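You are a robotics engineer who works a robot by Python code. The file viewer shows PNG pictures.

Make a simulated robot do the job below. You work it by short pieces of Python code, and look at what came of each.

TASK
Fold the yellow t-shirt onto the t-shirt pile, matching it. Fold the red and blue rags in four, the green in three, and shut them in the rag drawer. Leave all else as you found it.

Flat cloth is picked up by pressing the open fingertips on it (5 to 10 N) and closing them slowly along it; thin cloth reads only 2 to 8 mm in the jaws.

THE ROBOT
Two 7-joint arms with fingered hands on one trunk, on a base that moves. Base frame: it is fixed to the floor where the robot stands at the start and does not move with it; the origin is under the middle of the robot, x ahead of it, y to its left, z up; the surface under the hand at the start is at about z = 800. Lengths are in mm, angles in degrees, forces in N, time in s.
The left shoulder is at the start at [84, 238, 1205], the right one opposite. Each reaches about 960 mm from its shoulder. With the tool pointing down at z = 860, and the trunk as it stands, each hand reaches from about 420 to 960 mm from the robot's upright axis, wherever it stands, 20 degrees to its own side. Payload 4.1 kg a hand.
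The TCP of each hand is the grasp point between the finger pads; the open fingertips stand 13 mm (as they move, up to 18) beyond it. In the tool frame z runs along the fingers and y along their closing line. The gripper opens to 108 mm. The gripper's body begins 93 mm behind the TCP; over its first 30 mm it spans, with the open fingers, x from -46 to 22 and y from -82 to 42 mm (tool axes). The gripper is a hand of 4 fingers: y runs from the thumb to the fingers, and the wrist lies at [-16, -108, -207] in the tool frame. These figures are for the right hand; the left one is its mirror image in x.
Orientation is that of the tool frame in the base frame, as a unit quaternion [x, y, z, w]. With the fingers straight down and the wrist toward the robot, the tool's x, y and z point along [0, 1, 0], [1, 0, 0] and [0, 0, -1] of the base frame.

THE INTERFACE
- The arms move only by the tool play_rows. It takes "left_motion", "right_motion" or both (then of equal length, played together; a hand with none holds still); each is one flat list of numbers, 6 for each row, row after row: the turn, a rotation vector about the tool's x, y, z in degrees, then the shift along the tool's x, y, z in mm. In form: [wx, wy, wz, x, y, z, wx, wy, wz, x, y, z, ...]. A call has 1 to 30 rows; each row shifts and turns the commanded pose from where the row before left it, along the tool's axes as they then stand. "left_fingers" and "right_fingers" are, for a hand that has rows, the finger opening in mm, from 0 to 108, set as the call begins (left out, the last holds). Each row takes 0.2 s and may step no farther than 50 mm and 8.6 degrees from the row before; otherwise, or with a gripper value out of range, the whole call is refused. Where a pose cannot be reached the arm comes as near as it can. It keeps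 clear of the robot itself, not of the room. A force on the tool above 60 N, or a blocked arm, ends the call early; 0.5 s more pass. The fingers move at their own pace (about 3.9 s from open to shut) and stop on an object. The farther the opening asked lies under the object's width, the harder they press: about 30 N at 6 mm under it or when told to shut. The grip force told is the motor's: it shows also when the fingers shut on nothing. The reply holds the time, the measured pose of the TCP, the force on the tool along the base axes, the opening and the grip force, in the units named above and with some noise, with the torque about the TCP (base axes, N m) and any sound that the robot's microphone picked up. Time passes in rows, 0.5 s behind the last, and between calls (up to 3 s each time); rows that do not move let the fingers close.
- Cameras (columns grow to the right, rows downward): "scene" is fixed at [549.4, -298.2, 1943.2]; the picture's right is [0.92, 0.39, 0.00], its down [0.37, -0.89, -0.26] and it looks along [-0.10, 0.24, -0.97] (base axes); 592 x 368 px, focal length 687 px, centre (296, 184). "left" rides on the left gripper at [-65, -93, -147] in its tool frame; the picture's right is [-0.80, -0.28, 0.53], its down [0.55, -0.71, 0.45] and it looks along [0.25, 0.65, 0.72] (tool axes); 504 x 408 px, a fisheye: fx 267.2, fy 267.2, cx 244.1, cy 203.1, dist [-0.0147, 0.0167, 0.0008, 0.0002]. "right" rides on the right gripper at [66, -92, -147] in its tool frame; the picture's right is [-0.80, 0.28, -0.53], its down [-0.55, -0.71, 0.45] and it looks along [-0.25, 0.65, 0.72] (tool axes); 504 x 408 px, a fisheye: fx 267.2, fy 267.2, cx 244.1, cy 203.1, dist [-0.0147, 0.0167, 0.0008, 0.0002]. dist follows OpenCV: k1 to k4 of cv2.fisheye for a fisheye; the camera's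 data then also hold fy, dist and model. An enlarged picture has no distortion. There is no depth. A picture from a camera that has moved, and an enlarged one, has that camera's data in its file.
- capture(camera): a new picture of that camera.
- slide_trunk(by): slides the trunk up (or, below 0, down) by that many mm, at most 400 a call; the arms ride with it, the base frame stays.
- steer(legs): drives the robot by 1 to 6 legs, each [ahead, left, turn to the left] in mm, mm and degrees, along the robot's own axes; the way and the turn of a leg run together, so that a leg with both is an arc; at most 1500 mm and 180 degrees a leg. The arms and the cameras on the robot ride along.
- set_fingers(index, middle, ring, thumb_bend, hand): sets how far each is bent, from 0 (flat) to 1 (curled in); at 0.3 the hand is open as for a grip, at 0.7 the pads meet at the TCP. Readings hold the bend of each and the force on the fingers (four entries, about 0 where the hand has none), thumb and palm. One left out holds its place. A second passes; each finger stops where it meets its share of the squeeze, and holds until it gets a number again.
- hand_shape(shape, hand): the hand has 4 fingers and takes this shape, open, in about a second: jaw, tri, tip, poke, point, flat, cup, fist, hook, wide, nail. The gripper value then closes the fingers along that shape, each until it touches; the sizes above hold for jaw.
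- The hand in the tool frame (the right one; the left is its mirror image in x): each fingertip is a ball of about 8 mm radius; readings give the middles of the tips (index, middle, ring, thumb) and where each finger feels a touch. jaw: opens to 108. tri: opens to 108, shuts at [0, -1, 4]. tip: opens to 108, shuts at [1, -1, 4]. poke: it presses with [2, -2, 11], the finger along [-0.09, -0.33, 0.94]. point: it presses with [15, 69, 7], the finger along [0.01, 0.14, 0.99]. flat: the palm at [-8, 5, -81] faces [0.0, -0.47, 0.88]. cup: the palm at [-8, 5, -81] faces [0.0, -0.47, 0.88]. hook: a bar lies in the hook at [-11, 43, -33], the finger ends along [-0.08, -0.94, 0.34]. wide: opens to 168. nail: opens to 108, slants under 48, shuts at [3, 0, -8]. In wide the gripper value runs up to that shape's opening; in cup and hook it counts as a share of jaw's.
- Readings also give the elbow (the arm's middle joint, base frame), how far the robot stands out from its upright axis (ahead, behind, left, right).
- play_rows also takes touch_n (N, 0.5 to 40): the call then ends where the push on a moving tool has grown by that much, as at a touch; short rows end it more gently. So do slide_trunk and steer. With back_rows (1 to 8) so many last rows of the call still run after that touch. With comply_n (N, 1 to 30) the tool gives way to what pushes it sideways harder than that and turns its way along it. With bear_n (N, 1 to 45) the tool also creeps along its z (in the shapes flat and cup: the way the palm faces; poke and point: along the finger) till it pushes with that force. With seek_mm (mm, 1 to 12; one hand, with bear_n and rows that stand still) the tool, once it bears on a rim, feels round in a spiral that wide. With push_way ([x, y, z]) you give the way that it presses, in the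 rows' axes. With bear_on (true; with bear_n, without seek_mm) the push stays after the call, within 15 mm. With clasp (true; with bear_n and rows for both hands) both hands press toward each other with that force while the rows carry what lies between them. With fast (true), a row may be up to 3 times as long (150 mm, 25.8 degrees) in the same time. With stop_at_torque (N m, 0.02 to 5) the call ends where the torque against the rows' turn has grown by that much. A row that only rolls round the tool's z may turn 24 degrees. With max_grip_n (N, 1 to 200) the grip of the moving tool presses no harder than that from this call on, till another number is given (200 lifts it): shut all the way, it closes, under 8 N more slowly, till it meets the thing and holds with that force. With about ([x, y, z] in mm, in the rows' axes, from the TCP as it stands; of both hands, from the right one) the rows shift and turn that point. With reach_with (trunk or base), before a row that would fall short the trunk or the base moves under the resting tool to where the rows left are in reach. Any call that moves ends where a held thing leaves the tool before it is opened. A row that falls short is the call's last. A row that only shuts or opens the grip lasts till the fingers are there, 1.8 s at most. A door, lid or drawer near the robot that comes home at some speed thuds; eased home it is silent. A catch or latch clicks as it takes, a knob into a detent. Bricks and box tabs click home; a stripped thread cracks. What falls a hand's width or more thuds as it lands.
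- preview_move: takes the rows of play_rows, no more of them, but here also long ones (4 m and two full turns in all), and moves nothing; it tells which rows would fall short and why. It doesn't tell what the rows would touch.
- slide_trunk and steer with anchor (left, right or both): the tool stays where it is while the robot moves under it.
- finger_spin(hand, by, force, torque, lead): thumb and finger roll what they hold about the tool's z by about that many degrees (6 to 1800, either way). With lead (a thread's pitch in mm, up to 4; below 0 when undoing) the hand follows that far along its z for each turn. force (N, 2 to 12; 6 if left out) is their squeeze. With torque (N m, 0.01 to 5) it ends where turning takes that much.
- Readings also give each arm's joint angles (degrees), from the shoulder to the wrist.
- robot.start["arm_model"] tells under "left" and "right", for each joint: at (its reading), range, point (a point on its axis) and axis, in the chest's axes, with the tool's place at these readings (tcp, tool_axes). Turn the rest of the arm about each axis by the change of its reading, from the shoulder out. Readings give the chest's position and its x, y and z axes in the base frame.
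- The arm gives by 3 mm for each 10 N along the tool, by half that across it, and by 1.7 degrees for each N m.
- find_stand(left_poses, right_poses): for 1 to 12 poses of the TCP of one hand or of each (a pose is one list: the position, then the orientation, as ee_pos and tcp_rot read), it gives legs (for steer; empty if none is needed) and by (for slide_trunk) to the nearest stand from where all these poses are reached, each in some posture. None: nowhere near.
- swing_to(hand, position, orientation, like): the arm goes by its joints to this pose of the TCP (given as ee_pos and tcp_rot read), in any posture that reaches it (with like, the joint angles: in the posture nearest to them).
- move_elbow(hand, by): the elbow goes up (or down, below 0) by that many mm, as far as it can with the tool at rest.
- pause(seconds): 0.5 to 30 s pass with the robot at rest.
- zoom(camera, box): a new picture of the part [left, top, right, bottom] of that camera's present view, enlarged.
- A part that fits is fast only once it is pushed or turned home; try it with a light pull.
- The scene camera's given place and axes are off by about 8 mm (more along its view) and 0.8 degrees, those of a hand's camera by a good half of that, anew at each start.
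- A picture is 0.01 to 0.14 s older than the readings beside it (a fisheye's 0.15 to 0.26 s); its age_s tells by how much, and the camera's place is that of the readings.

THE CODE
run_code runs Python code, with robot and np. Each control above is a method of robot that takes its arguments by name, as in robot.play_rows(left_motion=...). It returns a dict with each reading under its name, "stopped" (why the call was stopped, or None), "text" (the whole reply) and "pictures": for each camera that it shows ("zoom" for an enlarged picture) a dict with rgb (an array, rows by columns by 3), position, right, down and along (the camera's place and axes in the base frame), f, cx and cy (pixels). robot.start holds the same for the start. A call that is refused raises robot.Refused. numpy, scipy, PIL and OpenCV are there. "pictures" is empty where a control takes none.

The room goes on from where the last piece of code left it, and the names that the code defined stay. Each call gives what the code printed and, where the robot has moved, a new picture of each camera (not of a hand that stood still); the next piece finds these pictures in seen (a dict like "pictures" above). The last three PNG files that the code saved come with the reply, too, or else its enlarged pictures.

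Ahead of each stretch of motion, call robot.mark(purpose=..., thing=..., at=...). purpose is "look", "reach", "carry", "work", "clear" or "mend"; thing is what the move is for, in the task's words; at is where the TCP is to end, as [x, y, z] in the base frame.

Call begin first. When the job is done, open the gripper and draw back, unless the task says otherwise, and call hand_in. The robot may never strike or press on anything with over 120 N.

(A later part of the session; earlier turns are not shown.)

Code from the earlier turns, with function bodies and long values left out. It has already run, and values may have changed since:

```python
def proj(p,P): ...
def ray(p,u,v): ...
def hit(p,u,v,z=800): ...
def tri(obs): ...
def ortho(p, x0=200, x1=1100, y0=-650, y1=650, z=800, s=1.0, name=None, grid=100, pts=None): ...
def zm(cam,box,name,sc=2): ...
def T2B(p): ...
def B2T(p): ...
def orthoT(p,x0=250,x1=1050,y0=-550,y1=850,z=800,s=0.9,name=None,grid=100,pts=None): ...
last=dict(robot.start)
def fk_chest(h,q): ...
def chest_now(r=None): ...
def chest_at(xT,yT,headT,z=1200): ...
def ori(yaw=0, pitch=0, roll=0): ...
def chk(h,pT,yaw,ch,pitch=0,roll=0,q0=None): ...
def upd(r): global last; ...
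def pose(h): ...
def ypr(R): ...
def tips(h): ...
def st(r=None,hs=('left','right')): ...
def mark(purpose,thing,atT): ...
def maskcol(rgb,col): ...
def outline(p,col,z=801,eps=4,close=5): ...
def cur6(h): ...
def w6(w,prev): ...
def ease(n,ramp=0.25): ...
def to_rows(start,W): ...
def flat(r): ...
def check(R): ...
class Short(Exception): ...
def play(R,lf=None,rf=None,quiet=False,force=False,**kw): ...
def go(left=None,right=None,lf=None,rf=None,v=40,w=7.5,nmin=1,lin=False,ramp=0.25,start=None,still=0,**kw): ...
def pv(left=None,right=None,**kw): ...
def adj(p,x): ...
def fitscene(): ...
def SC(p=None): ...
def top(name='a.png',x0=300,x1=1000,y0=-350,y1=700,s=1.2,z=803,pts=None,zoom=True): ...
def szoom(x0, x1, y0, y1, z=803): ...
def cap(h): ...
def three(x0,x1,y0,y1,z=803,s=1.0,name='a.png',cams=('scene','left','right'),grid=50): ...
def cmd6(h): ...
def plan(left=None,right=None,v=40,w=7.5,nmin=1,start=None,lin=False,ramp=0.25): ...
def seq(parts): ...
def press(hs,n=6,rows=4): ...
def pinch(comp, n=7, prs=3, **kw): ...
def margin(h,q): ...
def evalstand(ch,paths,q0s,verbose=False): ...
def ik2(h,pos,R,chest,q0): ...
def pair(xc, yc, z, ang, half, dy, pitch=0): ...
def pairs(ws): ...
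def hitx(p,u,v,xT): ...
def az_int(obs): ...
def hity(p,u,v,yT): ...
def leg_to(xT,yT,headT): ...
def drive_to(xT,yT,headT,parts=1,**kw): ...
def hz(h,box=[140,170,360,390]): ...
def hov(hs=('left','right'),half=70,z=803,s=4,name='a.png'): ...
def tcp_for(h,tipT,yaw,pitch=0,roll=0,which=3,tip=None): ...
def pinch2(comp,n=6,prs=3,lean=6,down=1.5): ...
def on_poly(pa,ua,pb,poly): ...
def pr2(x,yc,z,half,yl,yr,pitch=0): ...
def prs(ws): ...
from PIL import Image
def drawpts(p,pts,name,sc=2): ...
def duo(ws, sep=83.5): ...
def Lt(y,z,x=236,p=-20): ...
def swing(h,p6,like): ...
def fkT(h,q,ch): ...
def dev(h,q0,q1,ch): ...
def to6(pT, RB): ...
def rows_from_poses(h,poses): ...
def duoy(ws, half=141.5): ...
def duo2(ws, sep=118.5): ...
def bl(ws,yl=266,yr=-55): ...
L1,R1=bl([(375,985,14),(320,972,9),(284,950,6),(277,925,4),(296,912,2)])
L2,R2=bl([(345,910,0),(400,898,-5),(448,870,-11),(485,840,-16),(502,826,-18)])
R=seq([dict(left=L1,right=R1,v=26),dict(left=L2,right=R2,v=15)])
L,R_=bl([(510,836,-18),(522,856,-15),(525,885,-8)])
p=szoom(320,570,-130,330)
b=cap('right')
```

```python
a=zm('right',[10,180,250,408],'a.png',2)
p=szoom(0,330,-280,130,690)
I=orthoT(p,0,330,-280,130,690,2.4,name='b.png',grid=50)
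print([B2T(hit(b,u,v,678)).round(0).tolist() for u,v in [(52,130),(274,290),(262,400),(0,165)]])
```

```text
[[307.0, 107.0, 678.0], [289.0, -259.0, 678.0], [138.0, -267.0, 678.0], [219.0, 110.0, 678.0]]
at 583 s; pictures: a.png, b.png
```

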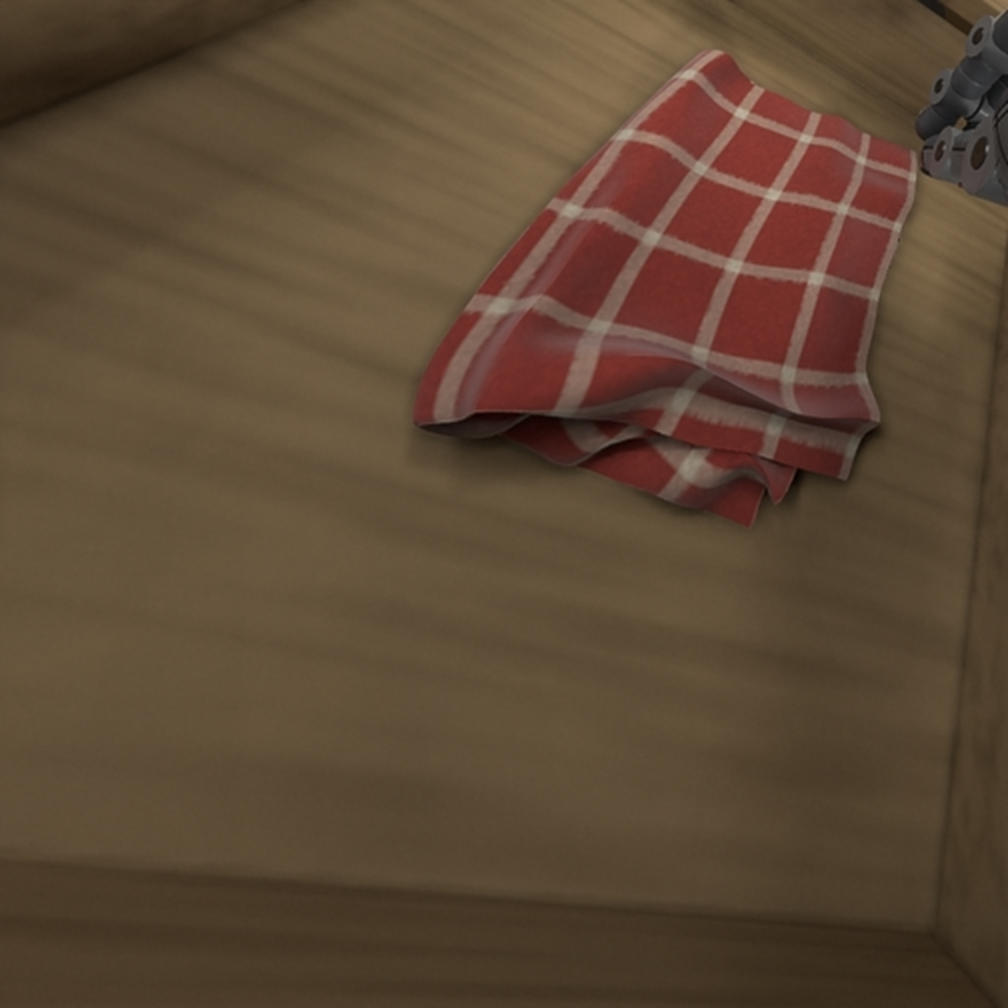

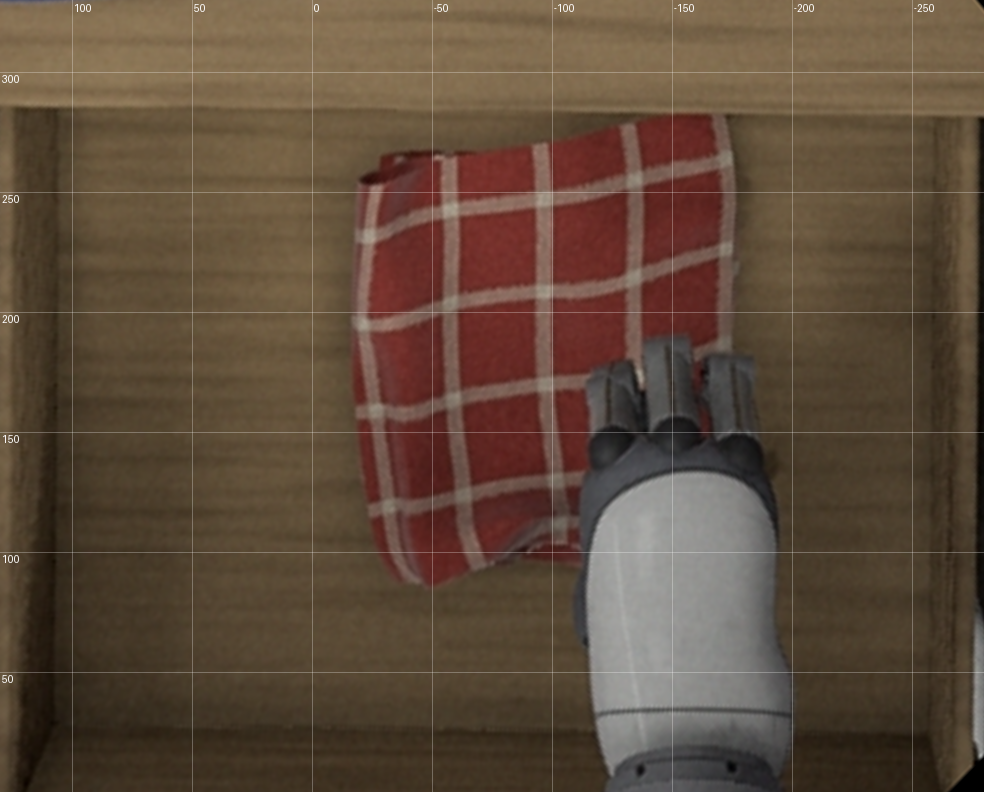

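```python
mark('reach','red rag',[200,-135,700])
r=go(right=[[201,-136,740,0,6,0],[200,-135,700,0,4,0]],v=28)
r=press(['right'],n=4.5,rows=4)
c=cur6('right'); print(c.round(1))
```

```text
right T [ 200.4 -135.4  700. ] ypr [ 0.   4.3 -0.2] F [ 2.5 -0.3  2.6] gap 0.0 grip 28.7 ff [0.0, 0.1, 0.0, 0.1, 0.0, 0.0] elb [ 148. -455. 1030.] q [  52.   33. -116.  117.   -4.  -87.  126.]
t 584.4 robot T [-223.  -69.] 0.2 chest z 1227.8
right T [ 200.5 -135.4  698.7] ypr [ 0.   4.3 -0.2] F [ 2.4 -0.4  2.7] gap 0.0 grip 30.1 ff [0.1, 0.0, 0.0, 0.0, 0.0, 0.0] elb [ 148. -455. 1029.] q [  52.   33. -116.  117.   -4.  -87.  126.]
t 585.7 robot T [-223.  -69.] 0.2 chest z 1227.7
[ 2.005e+02 -1.354e+02  6.987e+02  0.000e+00  4.300e+00 -2.000e-01]
at 586 s; pictures: scene, right
```

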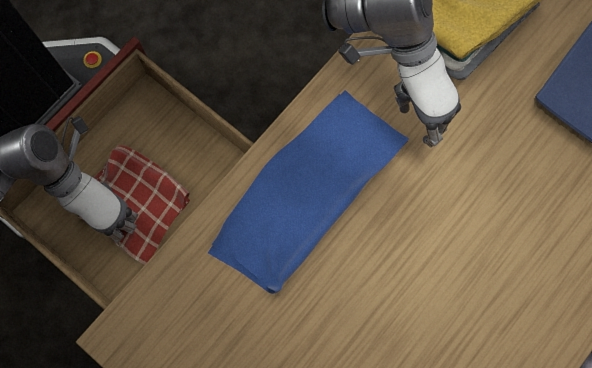

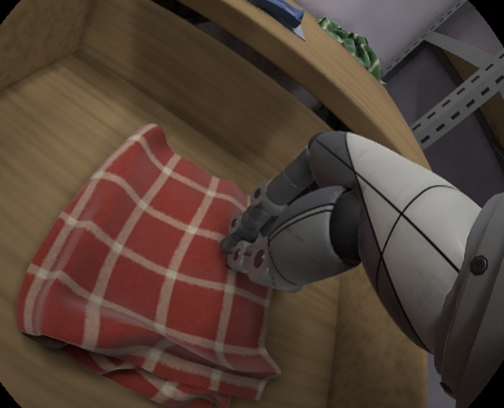

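```python
mark('carry','red rag',[232,-206,694])
r=press(['right'],n=7,rows=5)
z=cmd6('right')[2]; print(cmd6('right').round(1))
if max(last['right_finger forces'])>0.6:
    r=go(right=[[232,-206,z,-7,4,0]],v=8,bear_n=6.5)
b=cap('right'); orthoT(b,0,400,-290,130,686,2.2,name='b.png',grid=50)
```

```text
right T [ 200.7 -135.5  694.3] ypr [ 0.   4.3 -0.2] F [ 1.2 -1.4  1. ] gap 0.0 grip 29.9 ff [0.0, 0.0, 0.0, 0.0, 0.0, 0.0] elb [ 147. -454. 1026.] q [  52.   33. -116.  116.   -4.  -87.  126.]
t 587.2 robot T [-223.  -69.] 0.2 chest z 1227.7
[ 2.007e+02 -1.355e+02  6.943e+02  0.000e+00  4.300e+00 -2.000e-01]
at 587 s; pictures: scene, right, b.png
```

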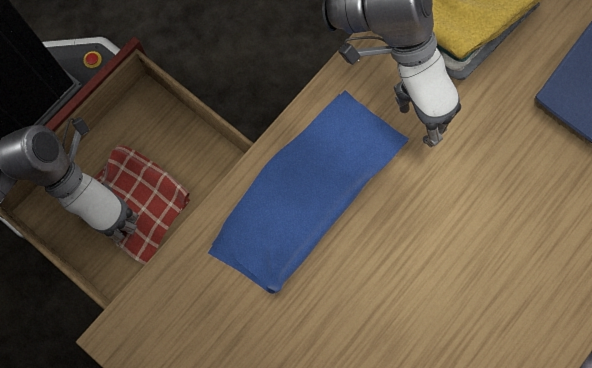

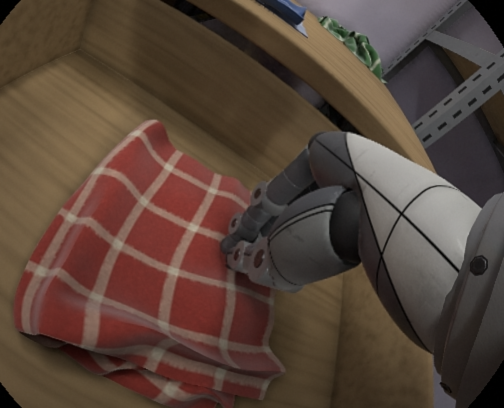

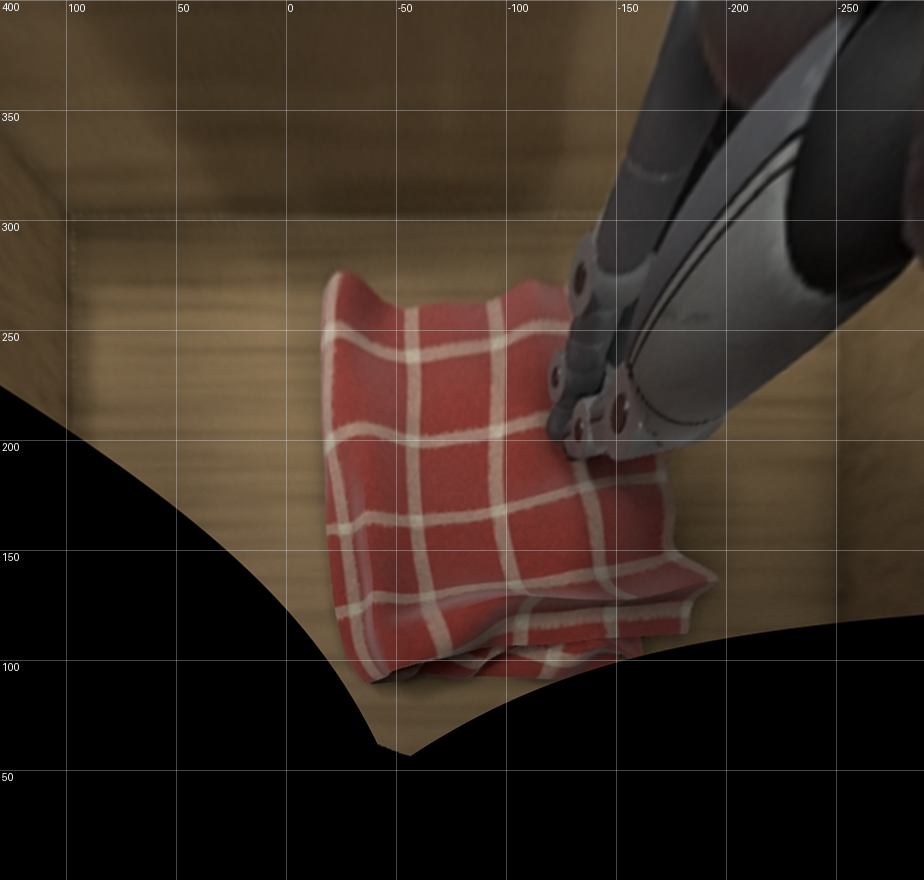

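```python
r=press(['right'],n=6,rows=5)
z=cmd6('right')[2]; print(cmd6('right').round(1))
if last['right_wrist_force'][2]>3:
    r=go(right=[[232,-206,z,-7,4,0]],v=8,bear_n=6)
b=cap('right'); orthoT(b,0,400,-290,130,686,2.2,name='b.png',grid=50)
```

```text
right T [ 200.8 -135.4  692.4] ypr [-0.   4.4 -0.1] F [ 0.9 -2.1  6.7] gap 0.0 grip 30.0 ff [0.0, 0.1, 0.1, 0.1, 0.0, 0.0] elb [ 146. -453. 1025.] q [  52.   33. -116.  116.   -4.  -86.  126.]
t 588.7 robot T [-223.  -69.] 0.2 chest z 1227.8
[ 2.008e+02 -1.354e+02  6.896e+02 -0.000e+00  4.400e+00 -1.000e-01]
right T [ 231.9 -204.9  692.1] ypr [-7.1  4.   0.4] F [-1.7  2.7  7.3] gap 0.0 grip 29.7 ff [0.0, 0.1, 0.0, 0.0, 0.0, 0.0] elb [ 125. -508. 1045.] q [  50.   42. -112.  116.   -4.  -82.  127.]
t 591.6 robot T [-223.  -69.] 0.2 chest z 1227.8
at 592 s; pictures: scene, right, b.png
```

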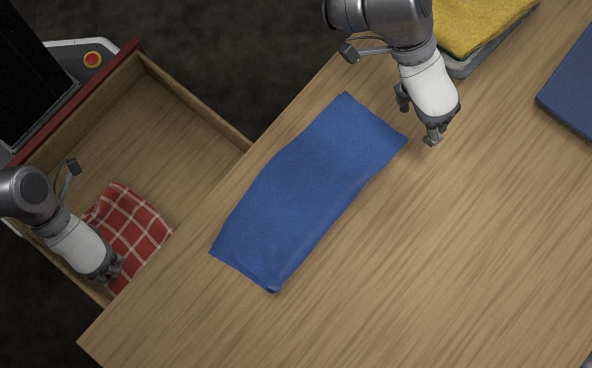

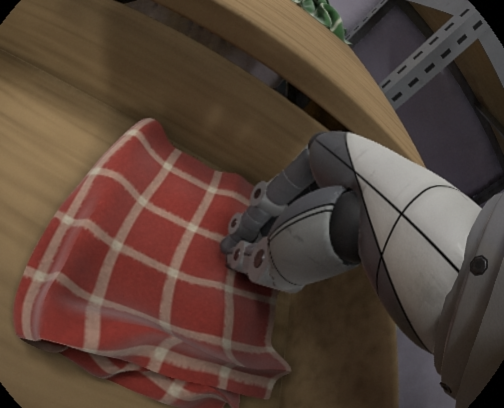

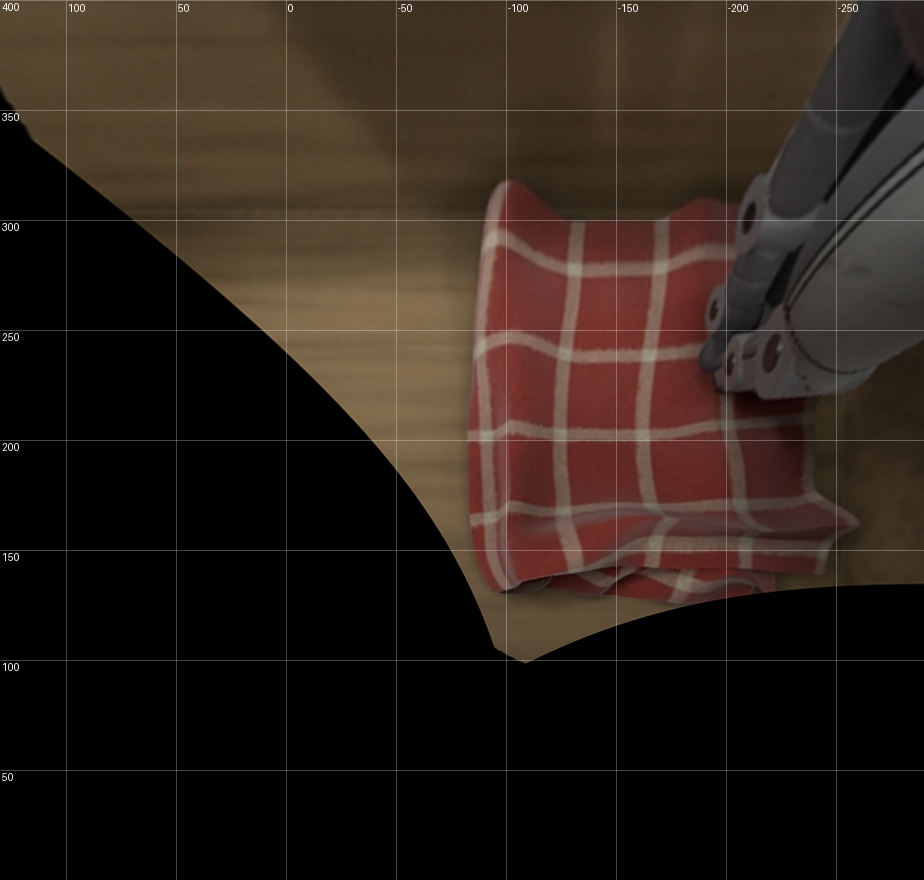

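```python
mark('reach','blue rag',[437,102,840])
R=seq([dict(right=[[231,-204,730,-7,4,0],[230,-195,790,-2,4,0]],left=[[519,273,900,-18,0,0]],v=30),
       dict(right=[[255,-150,865,10,3,0],[320,-40,893,45,1,0],[375,70,878,82,0.7,0],[385,99,842,90,0.7,0]],
            left=[[512,240,900,-35,0,0],[500,170,895,-62,0.5,0],[492,118,875,-85,0.7,0],[489,105,842,-90,0.7,0]],v=42)])
r=play(R,lf=50,rf=50)
hov(half=80,z=805,s=3)
```

```text
left T [488.5 105.8 841.2] ypr [-90.    0.6  -0. ] F [0.8 1.1 1.2] gap 49.6 grip 0.2 ff [0.0, 0.1, 0.0, 0.1, 0.0, 0.1] elb [ 198.  333. 1164.] q [ 68.  43. -74.  67. 118. -58. -67.]
right T [387.1  99.3 840.7] ypr [90.   0.3  0.4] F [2.2 1.1 2.2] gap 49.2 grip 0.1 ff [0.0, 0.0, 0.0, 0.0, 0.0, 0.0] elb [ 232. -197. 1285.] q [ 103.    6. -141.   74.   49.   22.   60.]
t 596.9 robot T [-223.  -69.] 0.2 chest z 1228.1
at 597 s; pictures: scene, right, left, a.png
```

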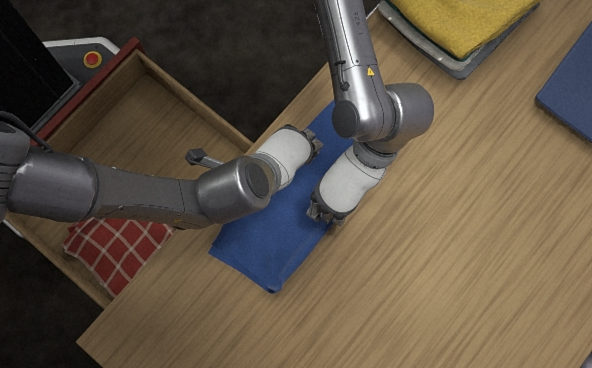

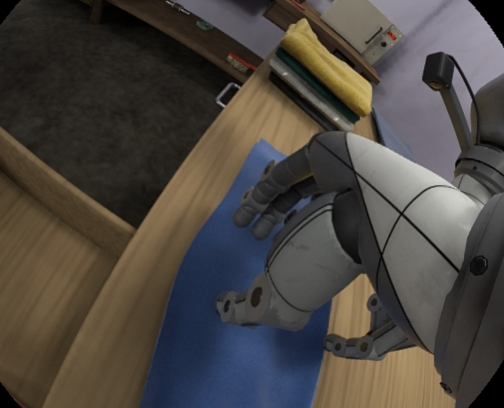

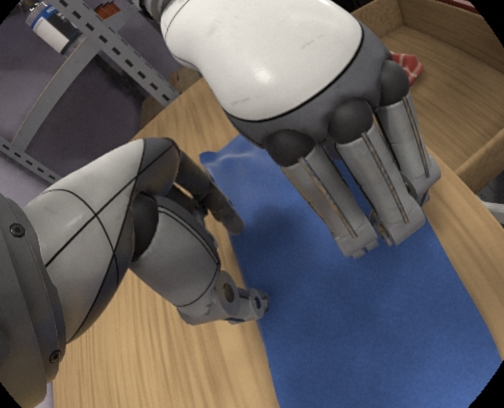

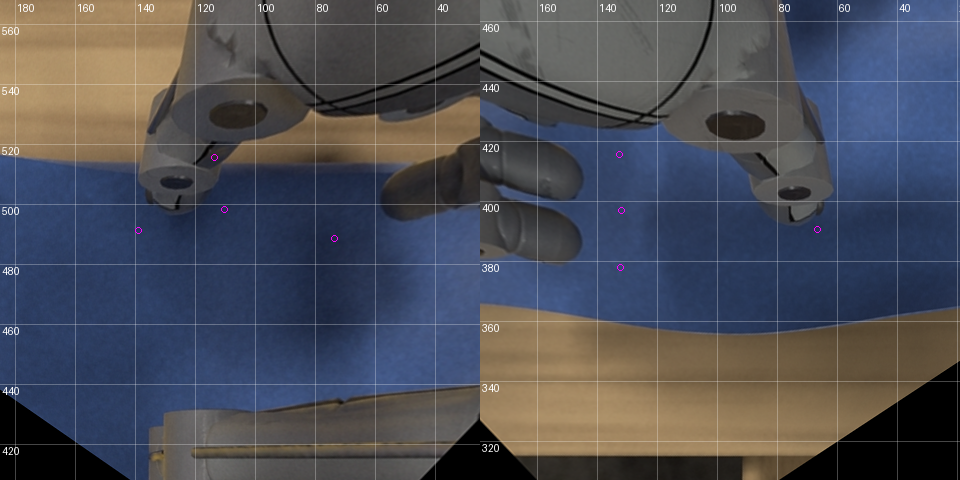

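```python
for nm,o in (('L',ori(-90,0,10)),('R',ori(90,0,10)),('L p-20',ori(-90,-20,0)),('R p20',ori(90,20,0))):
    print(nm,B2T(o[:,2]).round(2))
for h in ('left','right'): print(h,[j['range'] for j in robot.start['arm_model'][h]['joints']] if 'joints' in robot.start['arm_model'][h] else robot.start['arm_model'][h].keys())
```

```text
L [ 0.17  0.   -0.98]
R [-0.17  0.   -0.98]
L p-20 [-0.    0.34 -0.94]
R p20 [-0.    0.34 -0.94]
left dict_keys(['at', 'range', 'point', 'axis', 'slides', 'tcp', 'tool_axes'])
right dict_keys(['at', 'range', 'point', 'axis', 'slides', 'tcp', 'tool_axes'])
at 597 s; pictures: none, as the robot has not moved
```

```python
def duo3(ws,sep=103):
    # (far x,y,z,leanL,leanR,roll): lean>0 wrists lead toward -y ; roll>0 wrists lean toward the robot
    return [[x,y,z,-90,-pl,ro] for x,y,z,pl,pr,ro in ws],[[x-sep,y,z,90,pr,-ro] for x,y,z,pl,pr,ro in ws]
W1=[(489,102,900,0,0,0),(480,100,990,0,0,0),(420,90,1008,0,0,2),(320,75,1005,0,0,6),(272,68,980,0,0,9),(266,70,920,0,0,12),(266,92,872,0,0,12)]
W2=[(266,88,858,2,2,12),(266,62,848,6,5,12),(266,32,829,11,9,12),(266,-20,786,20,15,12),(266,-62,738,28,20,12),(266,-80,716,30,22,12)]
L1,R1=duo3(W1); L2,R2=duo3(W2)
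R=seq([dict(left=L1,right=R1,v=45),dict(left=L2,right=R2,v=30)])
bad,t=check(R); print(bad,len(R['left'])); print(t)
print(robot.start['arm_model']['right']['range'])
```

```text
[] 27
every row is in reach
left fingertips at the last pose, as now bent (base frame): [[225.0, -177.0, 697.0], [224.0, -173.0, 763.0], [238.0, -181.0, 775.0], [244.0, -125.0, 731.0]]
right fingertips at the last pose, as now bent (base frame): [[135.0, -89.0, 722.0], [151.0, -97.0, 725.0], [168.0, -103.0, 732.0], [128.0, -152.0, 700.0]]
[[-66.0, 170.0], [-23.0, 147.0], [-147.0, 147.0], [2.0, 144.0], [-164.0, 164.0], [-115.0, 115.0], [-172.0, 172.0]]
at 597 s; pictures: scene
```

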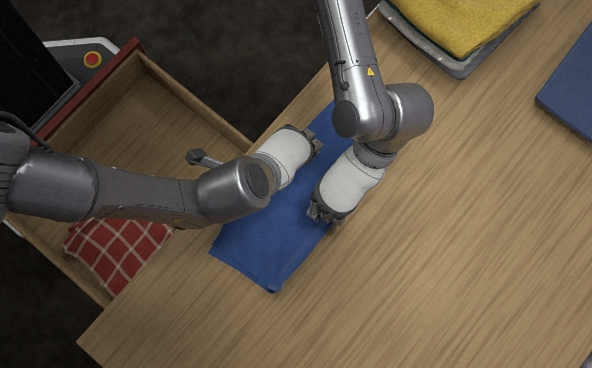

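```python
mark('reach','blue rag',[437,102,815])
r=go(left=[[489,105,816,-90,0.7,0]],right=[[386,99,816,90,0.7,0]],v=14)
r=pinch({'left':0,'right':0},n=7.5,prs=4)
hov(half=80,z=805,s=3)
```

```text
left T [489.4 105.  816. ] ypr [-90.3   0.7  -0.1] F [0.4 0.1 0.2] gap 49.6 grip 0.0 ff [0.0, 0.0, 0.0, 0.1, 0.1, 0.1] elb [ 200.  322. 1150.] q [ 67.  40. -74.  62. 119. -58. -71.]
right T [385.2  98.2 815.6] ypr [90.   0.7 -0.1] F [1.8 0.  0.5] gap 49.2 grip 0.2 ff [0.0, 0.0, 0.1, 0.1, 0.0, 0.1] elb [ 237. -210. 1256.] q [  98.    7. -138.   72.   44.   19.   61.]
t 598.0 robot T [-223.  -69.] 0.2 chest z 1228.6
left T [489.2 103.9 814.4] ypr [-90.2   0.8  -0.1] F [-0.6 -1.3  7.8] gap 0.0 grip 30.0 ff [0.1, 0.1, 0.0, 0.0, 0.0, 0.0] elb [ 200.  319. 1147.] q [ 67.  40. -74.  62. 119. -58. -71.]
right T [386.3  98.7 814.7] ypr [90.   0.7 -0.2] F [ 2.9 -2.1  7.5] gap 0.0 grip 29.4 ff [0.0, 0.0, 0.0, 0.0, 0.0, 0.0] elb [ 236. -208. 1253.] q [  98.    7. -138.   71.   44.   20.   62.]
t 604.8 robot T [-223.  -69.] 0.2 chest z 1228.7
left tips [[488.0, 99.0, 810.0], [498.0, 108.0, 877.0], [516.0, 110.0, 886.0], [489.0, 116.0, 811.0]]
right tips [[377.0, 99.0, 810.0], [400.0, 102.0, 811.0], [413.0, 99.0, 815.0], [387.0, 86.0, 811.0]]
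at 605 s; pictures: scene, right, left, a.png
```

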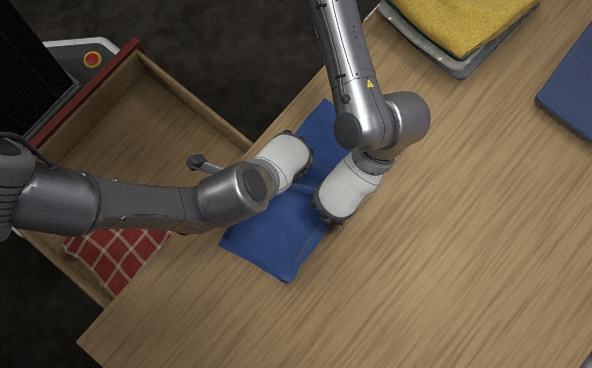

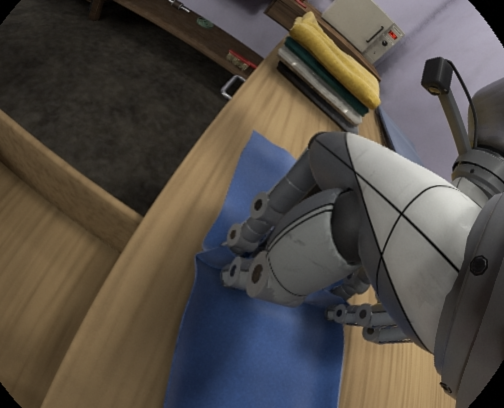

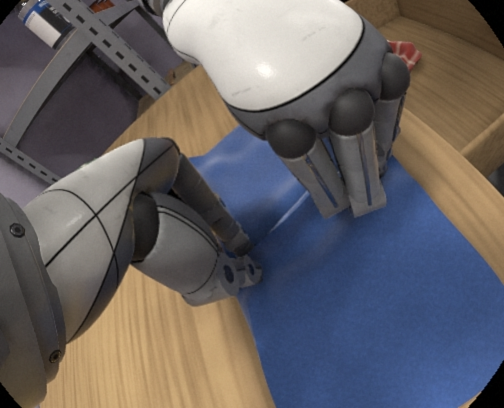

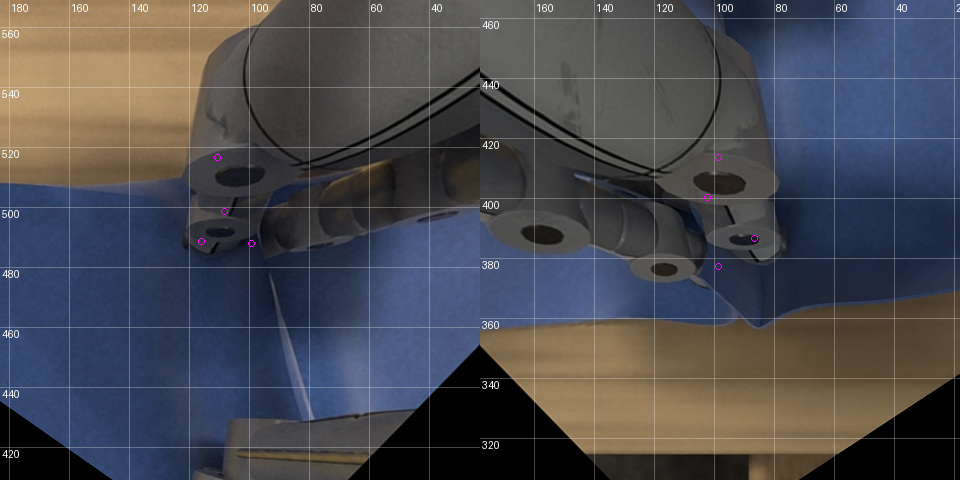

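```python
mark('work','blue rag',[410,95,1008])
L1=[[489,103,860,-90,0,0],[488,100,930,-90,0,0],[478,96,990,-90,0,0],[450,90,1008,-90,0,1]]
R1=[[386,100,860,90,0,0],[385,102,930,90,0,0],[375,102,990,90,0,0],[347,98,1008,90,0,-1]]
r=go(left=L1,right=R1,v=22)
a=zm('left',[180,150,504,408],'a.png',1.6); b=zm('right',[0,150,324,408],'b.png',1.6)
```

```text
left T [ 449.2   90.6 1007.1] ypr [-90.2  -0.    1. ] F [ 0.  -0.1  0.7] gap 0.0 grip 30.4 ff [0.1, 0.0, 0.1, 0.0, 0.0, 0.0] elb [ 175.  387. 1267.] q [ 80.  57. -74.  90. 120. -59. -50.]
right T [ 346.7   97.4 1007.4] ypr [90.   0.2 -0.7] F [2.9 0.9 0.4] gap 0.0 grip 30.4 ff [0.0, 0.0, 0.0, 0.1, 0.0, 0.0] elb [ 205. -244. 1420.] q [ 120.   20. -133.   92.   30.   19.   81.]
t 607.9 robot T [-223.  -69.] 0.2 chest z 1228.1
at 608 s; pictures: scene, right, left, a.png, b.png
```

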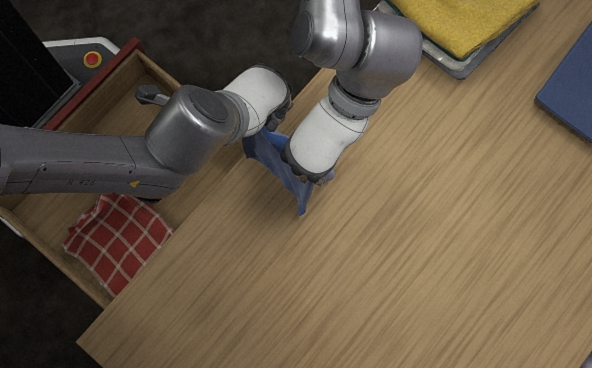

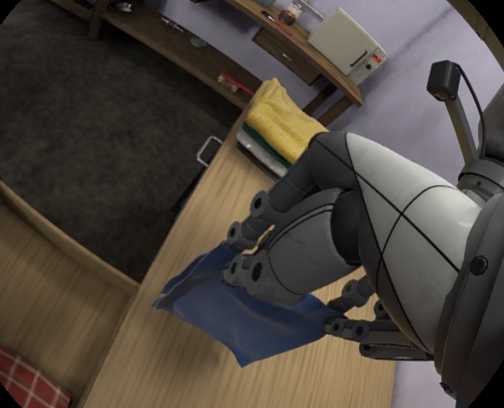

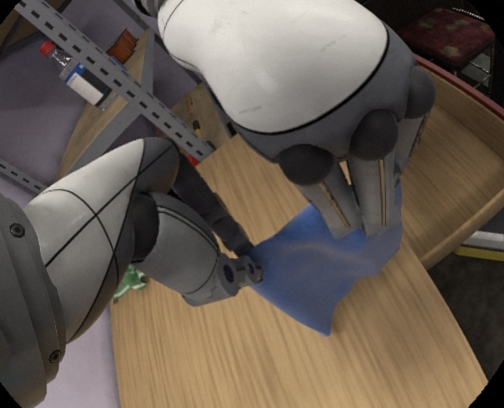

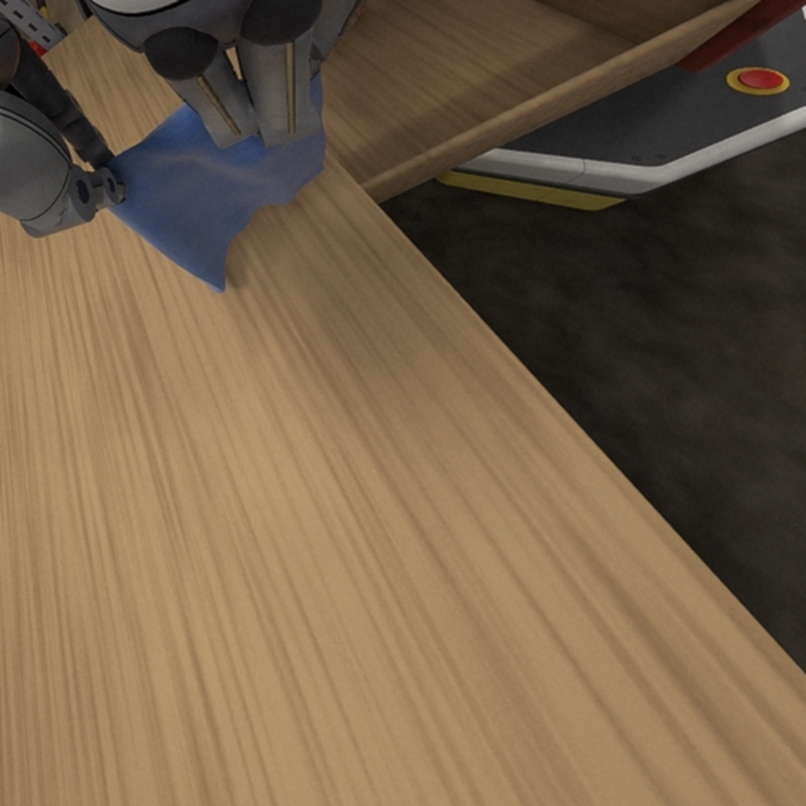

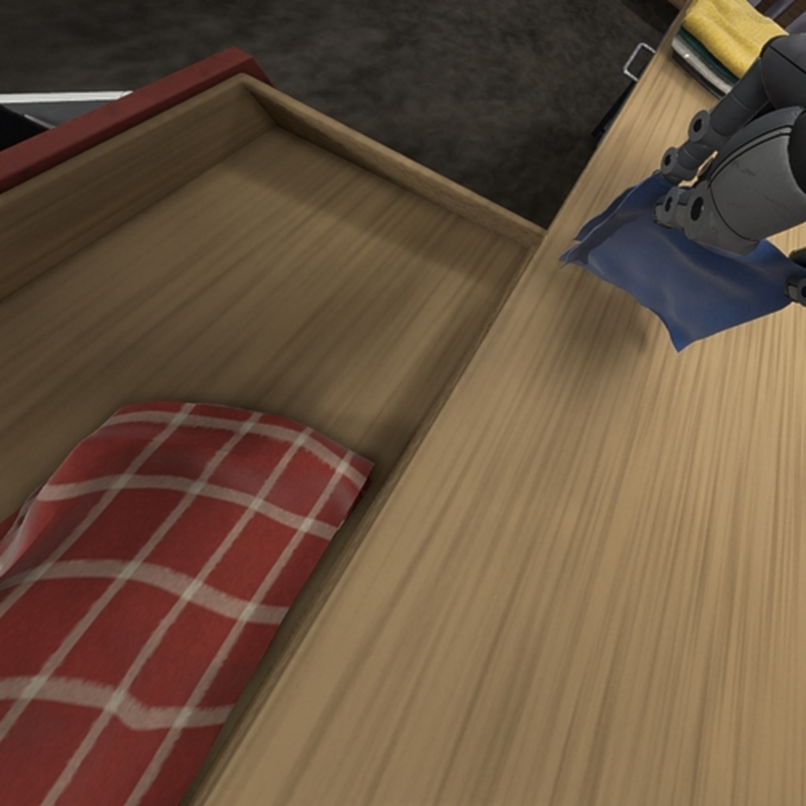

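```python
p=szoom(300,520,0,200,880)
Image.fromarray(p['rgb']).resize((p['rgb'].shape[1]*2,p['rgb'].shape[0]*2),Image.LANCZOS).save('c.png')
s_=SC(robot.capture(camera='scene')['pictures']['scene'])
X,res=tri([(b,679/1.6,350/1.6),(s_,302,215)]); print(B2T(X).round(0),res)
for z in (825,835):
    print(z,'L',[B2T(hit(a,u/1.6,v/1.6,z)).round(0)[:2].tolist() for u,v in [(223,292),(230,240),(260,209),(290,203),(322,170)]])
    print(z,'R',[B2T(hit(b,u/1.6,v/1.6,z)).round(0)[:2].tolist() for u,v in [(679,350),(660,318),(620,287),(575,263),(560,260)]])
a2=zm('left',[230,170,420,350],'a.png',1.6); b2=zm('right',[140,230,340,380],'b.png',1.6)
```

```text
[467.  52. 854.] [3.5 3.5]
825 L [[464.0, 144.0], [437.0, 111.0], [400.0, 100.0], [376.0, 107.0], [338.0, 95.0]]
825 R [[485.0, 53.0], [454.0, 71.0], [401.0, 80.0], [350.0, 81.0], [336.0, 78.0]]
835 L [[461.0, 146.0], [435.0, 113.0], [399.0, 102.0], [376.0, 109.0], [340.0, 98.0]]
835 R [[479.0, 51.0], [449.0, 69.0], [398.0, 78.0], [348.0, 79.0], [334.0, 75.0]]
at 609 s; pictures: c.png, a.png, b.png
```

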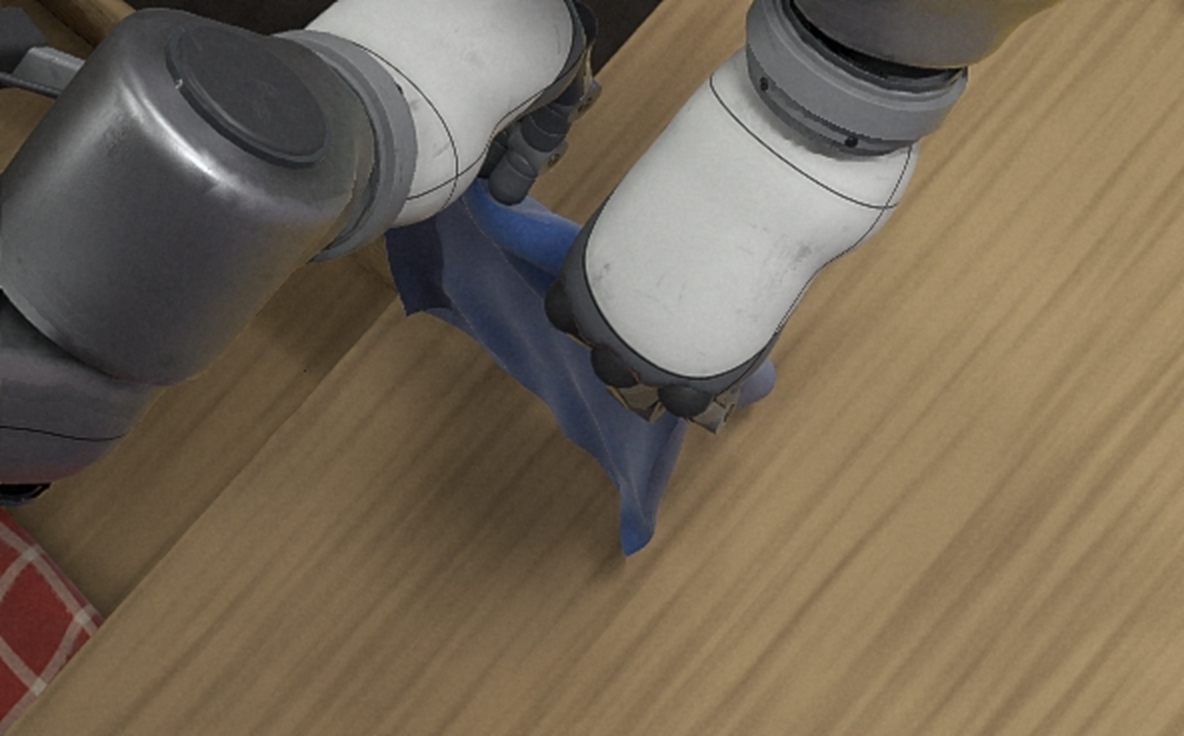

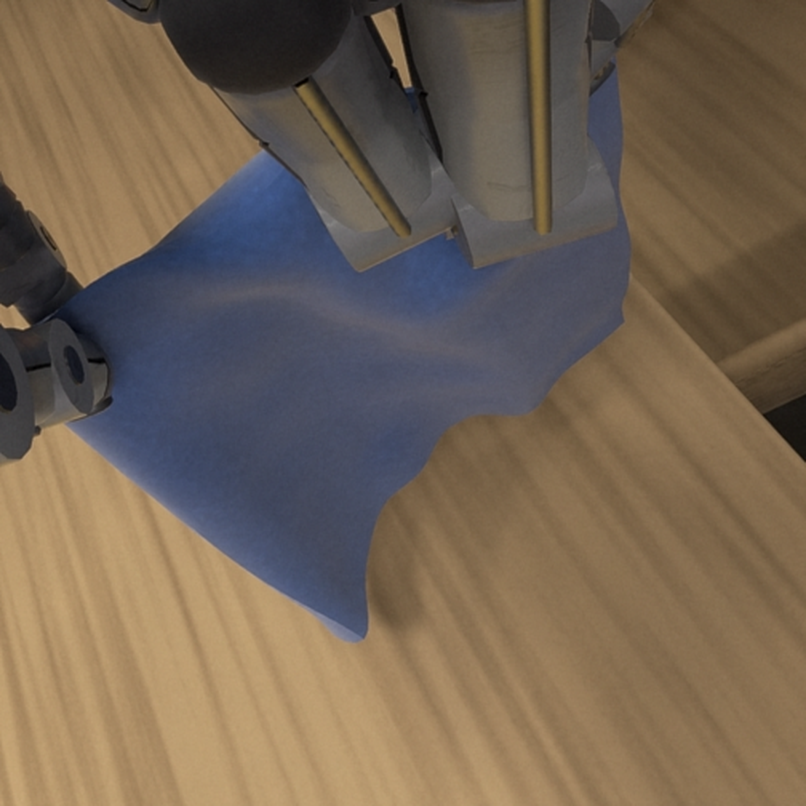

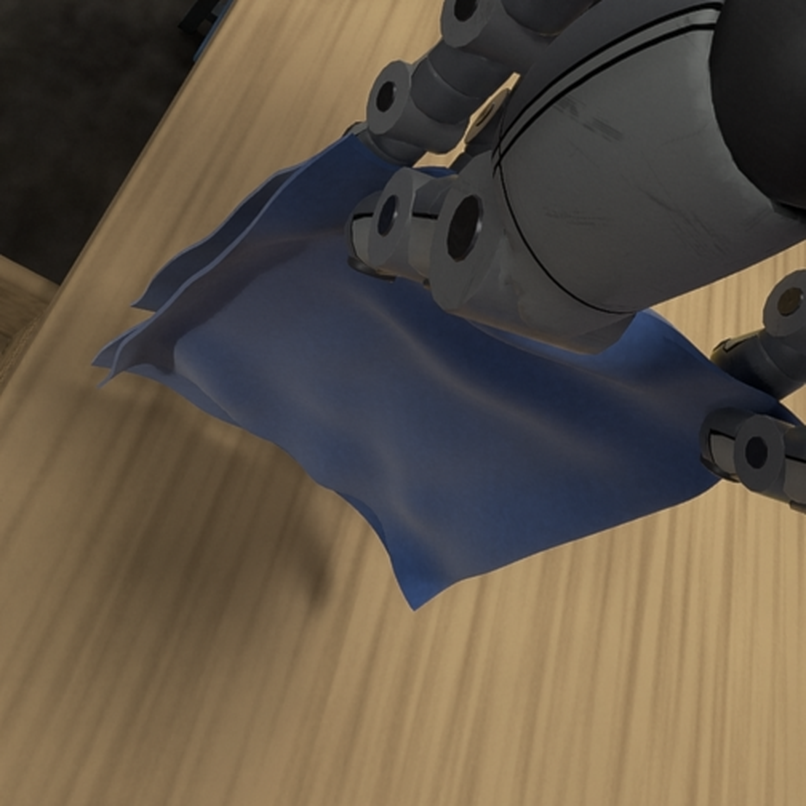

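```python
mark('carry','blue rag',[215,30,945])
def duo3(ws,sep=103,dy=6):
    return [[x,y,z,-90,-pl,ro] for x,y,z,pl,pr,ro in ws],[[x-sep,y+dy,z,90,pr,-ro] for x,y,z,pl,pr,ro in ws]
L1,R1=duo3([(380,70,1010,10,6,4),(300,45,1000,24,14,8),(268,32,975,32,19,11),(266,30,945,36,22,12)])
r=go(left=L1,right=R1,v=28)
a=cap('left'); b=cap('right')
p=szoom(80,330,-80,160,760)
Image.fromarray(p['rgb']).resize((p['rgb'].shape[1]*2,p['rgb'].shape[0]*2),Image.LANCZOS).save('c.png')
a2=zm('left',[200,150,460,400],'a.png',1.6); b2=zm('right',[40,150,340,400],'b.png',1.6)
```

```text
left T [266.9  29.  944.7] ypr [-89.7 -35.9  12.2] F [ 0.2  1.8 -0.1] gap 0.0 grip 30.3 ff [0.0, 0.1, 0.1, 0.0, 0.0, 0.0] elb [ 212.  315. 1303.] q [ 92.  47. -99. 132.  71. -67.  10.]
right T [163.8  36.6 944.6] ypr [ 89.8  21.8 -12. ] F [2.5 0.4 0.3] gap 0.0 grip 30.0 ff [0.0, 0.0, 0.1, 0.0, 0.0, 0.0] elb [ 214. -454. 1189.] q [  76.   41. -107.  131.  -12.  -31.   74.]
t 612.8 robot T [-223.  -69.] 0.2 chest z 1227.4
at 613 s; pictures: scene, right, left, c.png, a.png, b.png
```

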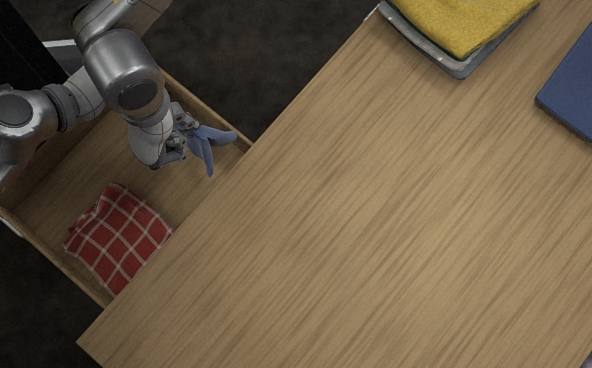

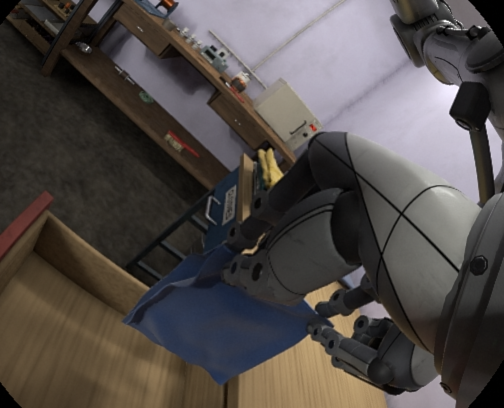

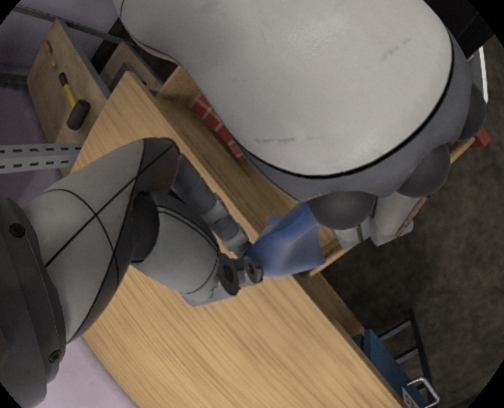

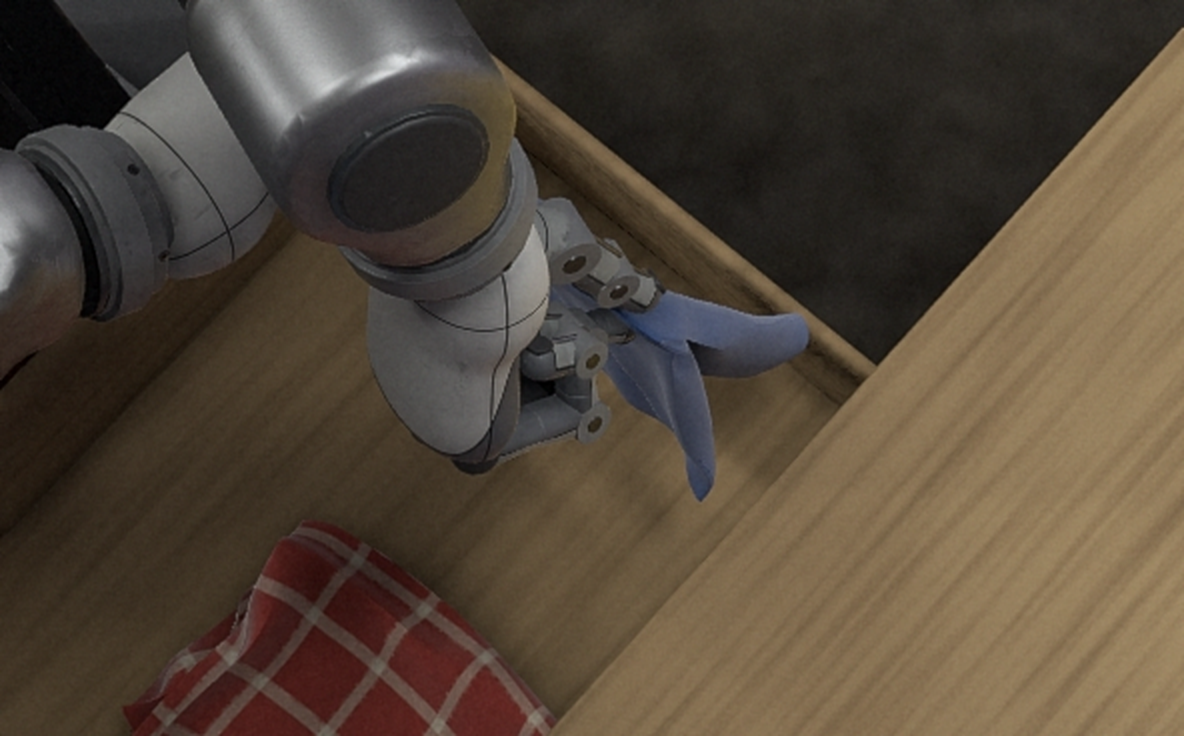

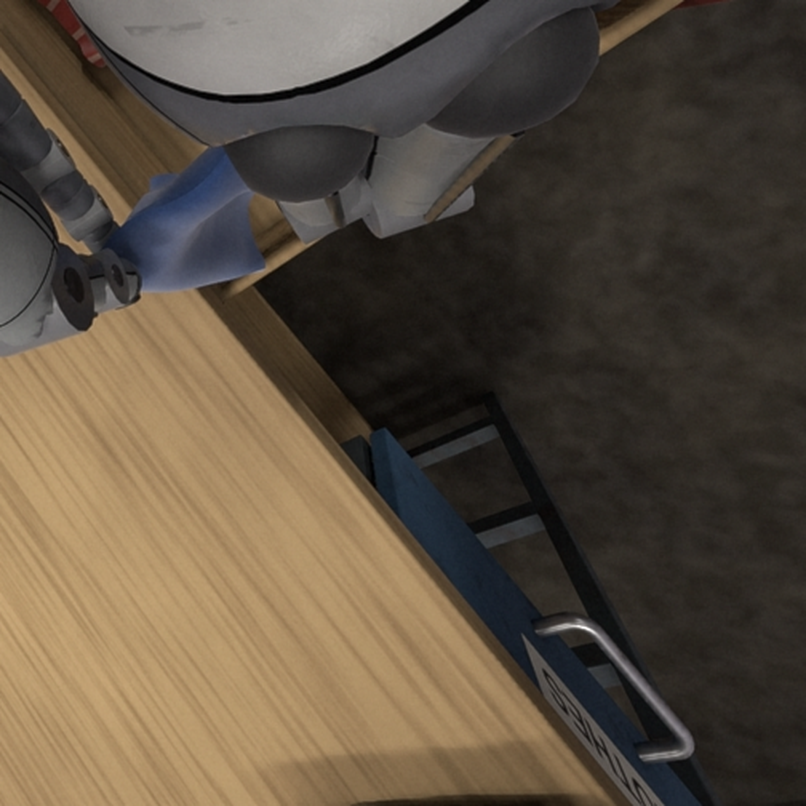

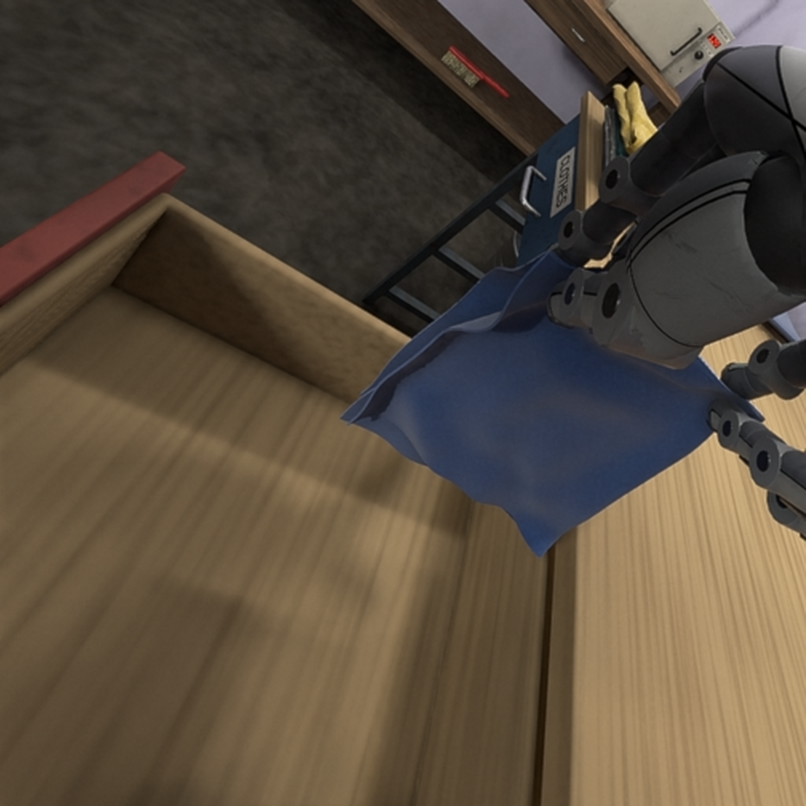

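```python
X,res=tri([(b2,541/1.6,556/1.6),(p,702/2,499/2)]); print('lead far',B2T(X).round(0),res)
X,res=tri([(a2,263/1.6,267/1.6),(p,806/2,330/2)]); print('trail far',B2T(X).round(0),res)
for z in (765,775): print(z,[B2T(hit(b2,u/1.6,v/1.6,z)).round(0)[:2].tolist() for u,v in [(342,419),(375,434),(420,463),(480,503),(541,556)]], B2T(hit(p,806/2,330/2,z+15)).round(0), B2T(hit(p,702/2,499/2,z)).round(0))
```

```text
lead far [294.  15. 790.] [3.2 3.2]
trail far [277. 104. 788.] [1.2 1.2]
765 [[161.0, 45.0], [182.0, 46.0], [215.0, 42.0], [263.0, 36.0], [317.0, 23.0]] [275. 106. 780.] [286.  21. 765.]
775 [[158.0, 40.0], [178.0, 40.0], [209.0, 37.0], [255.0, 31.0], [308.0, 18.0]] [278. 104. 790.] [289.  20. 775.]
at 613 s; pictures: none, as the robot has not moved
```

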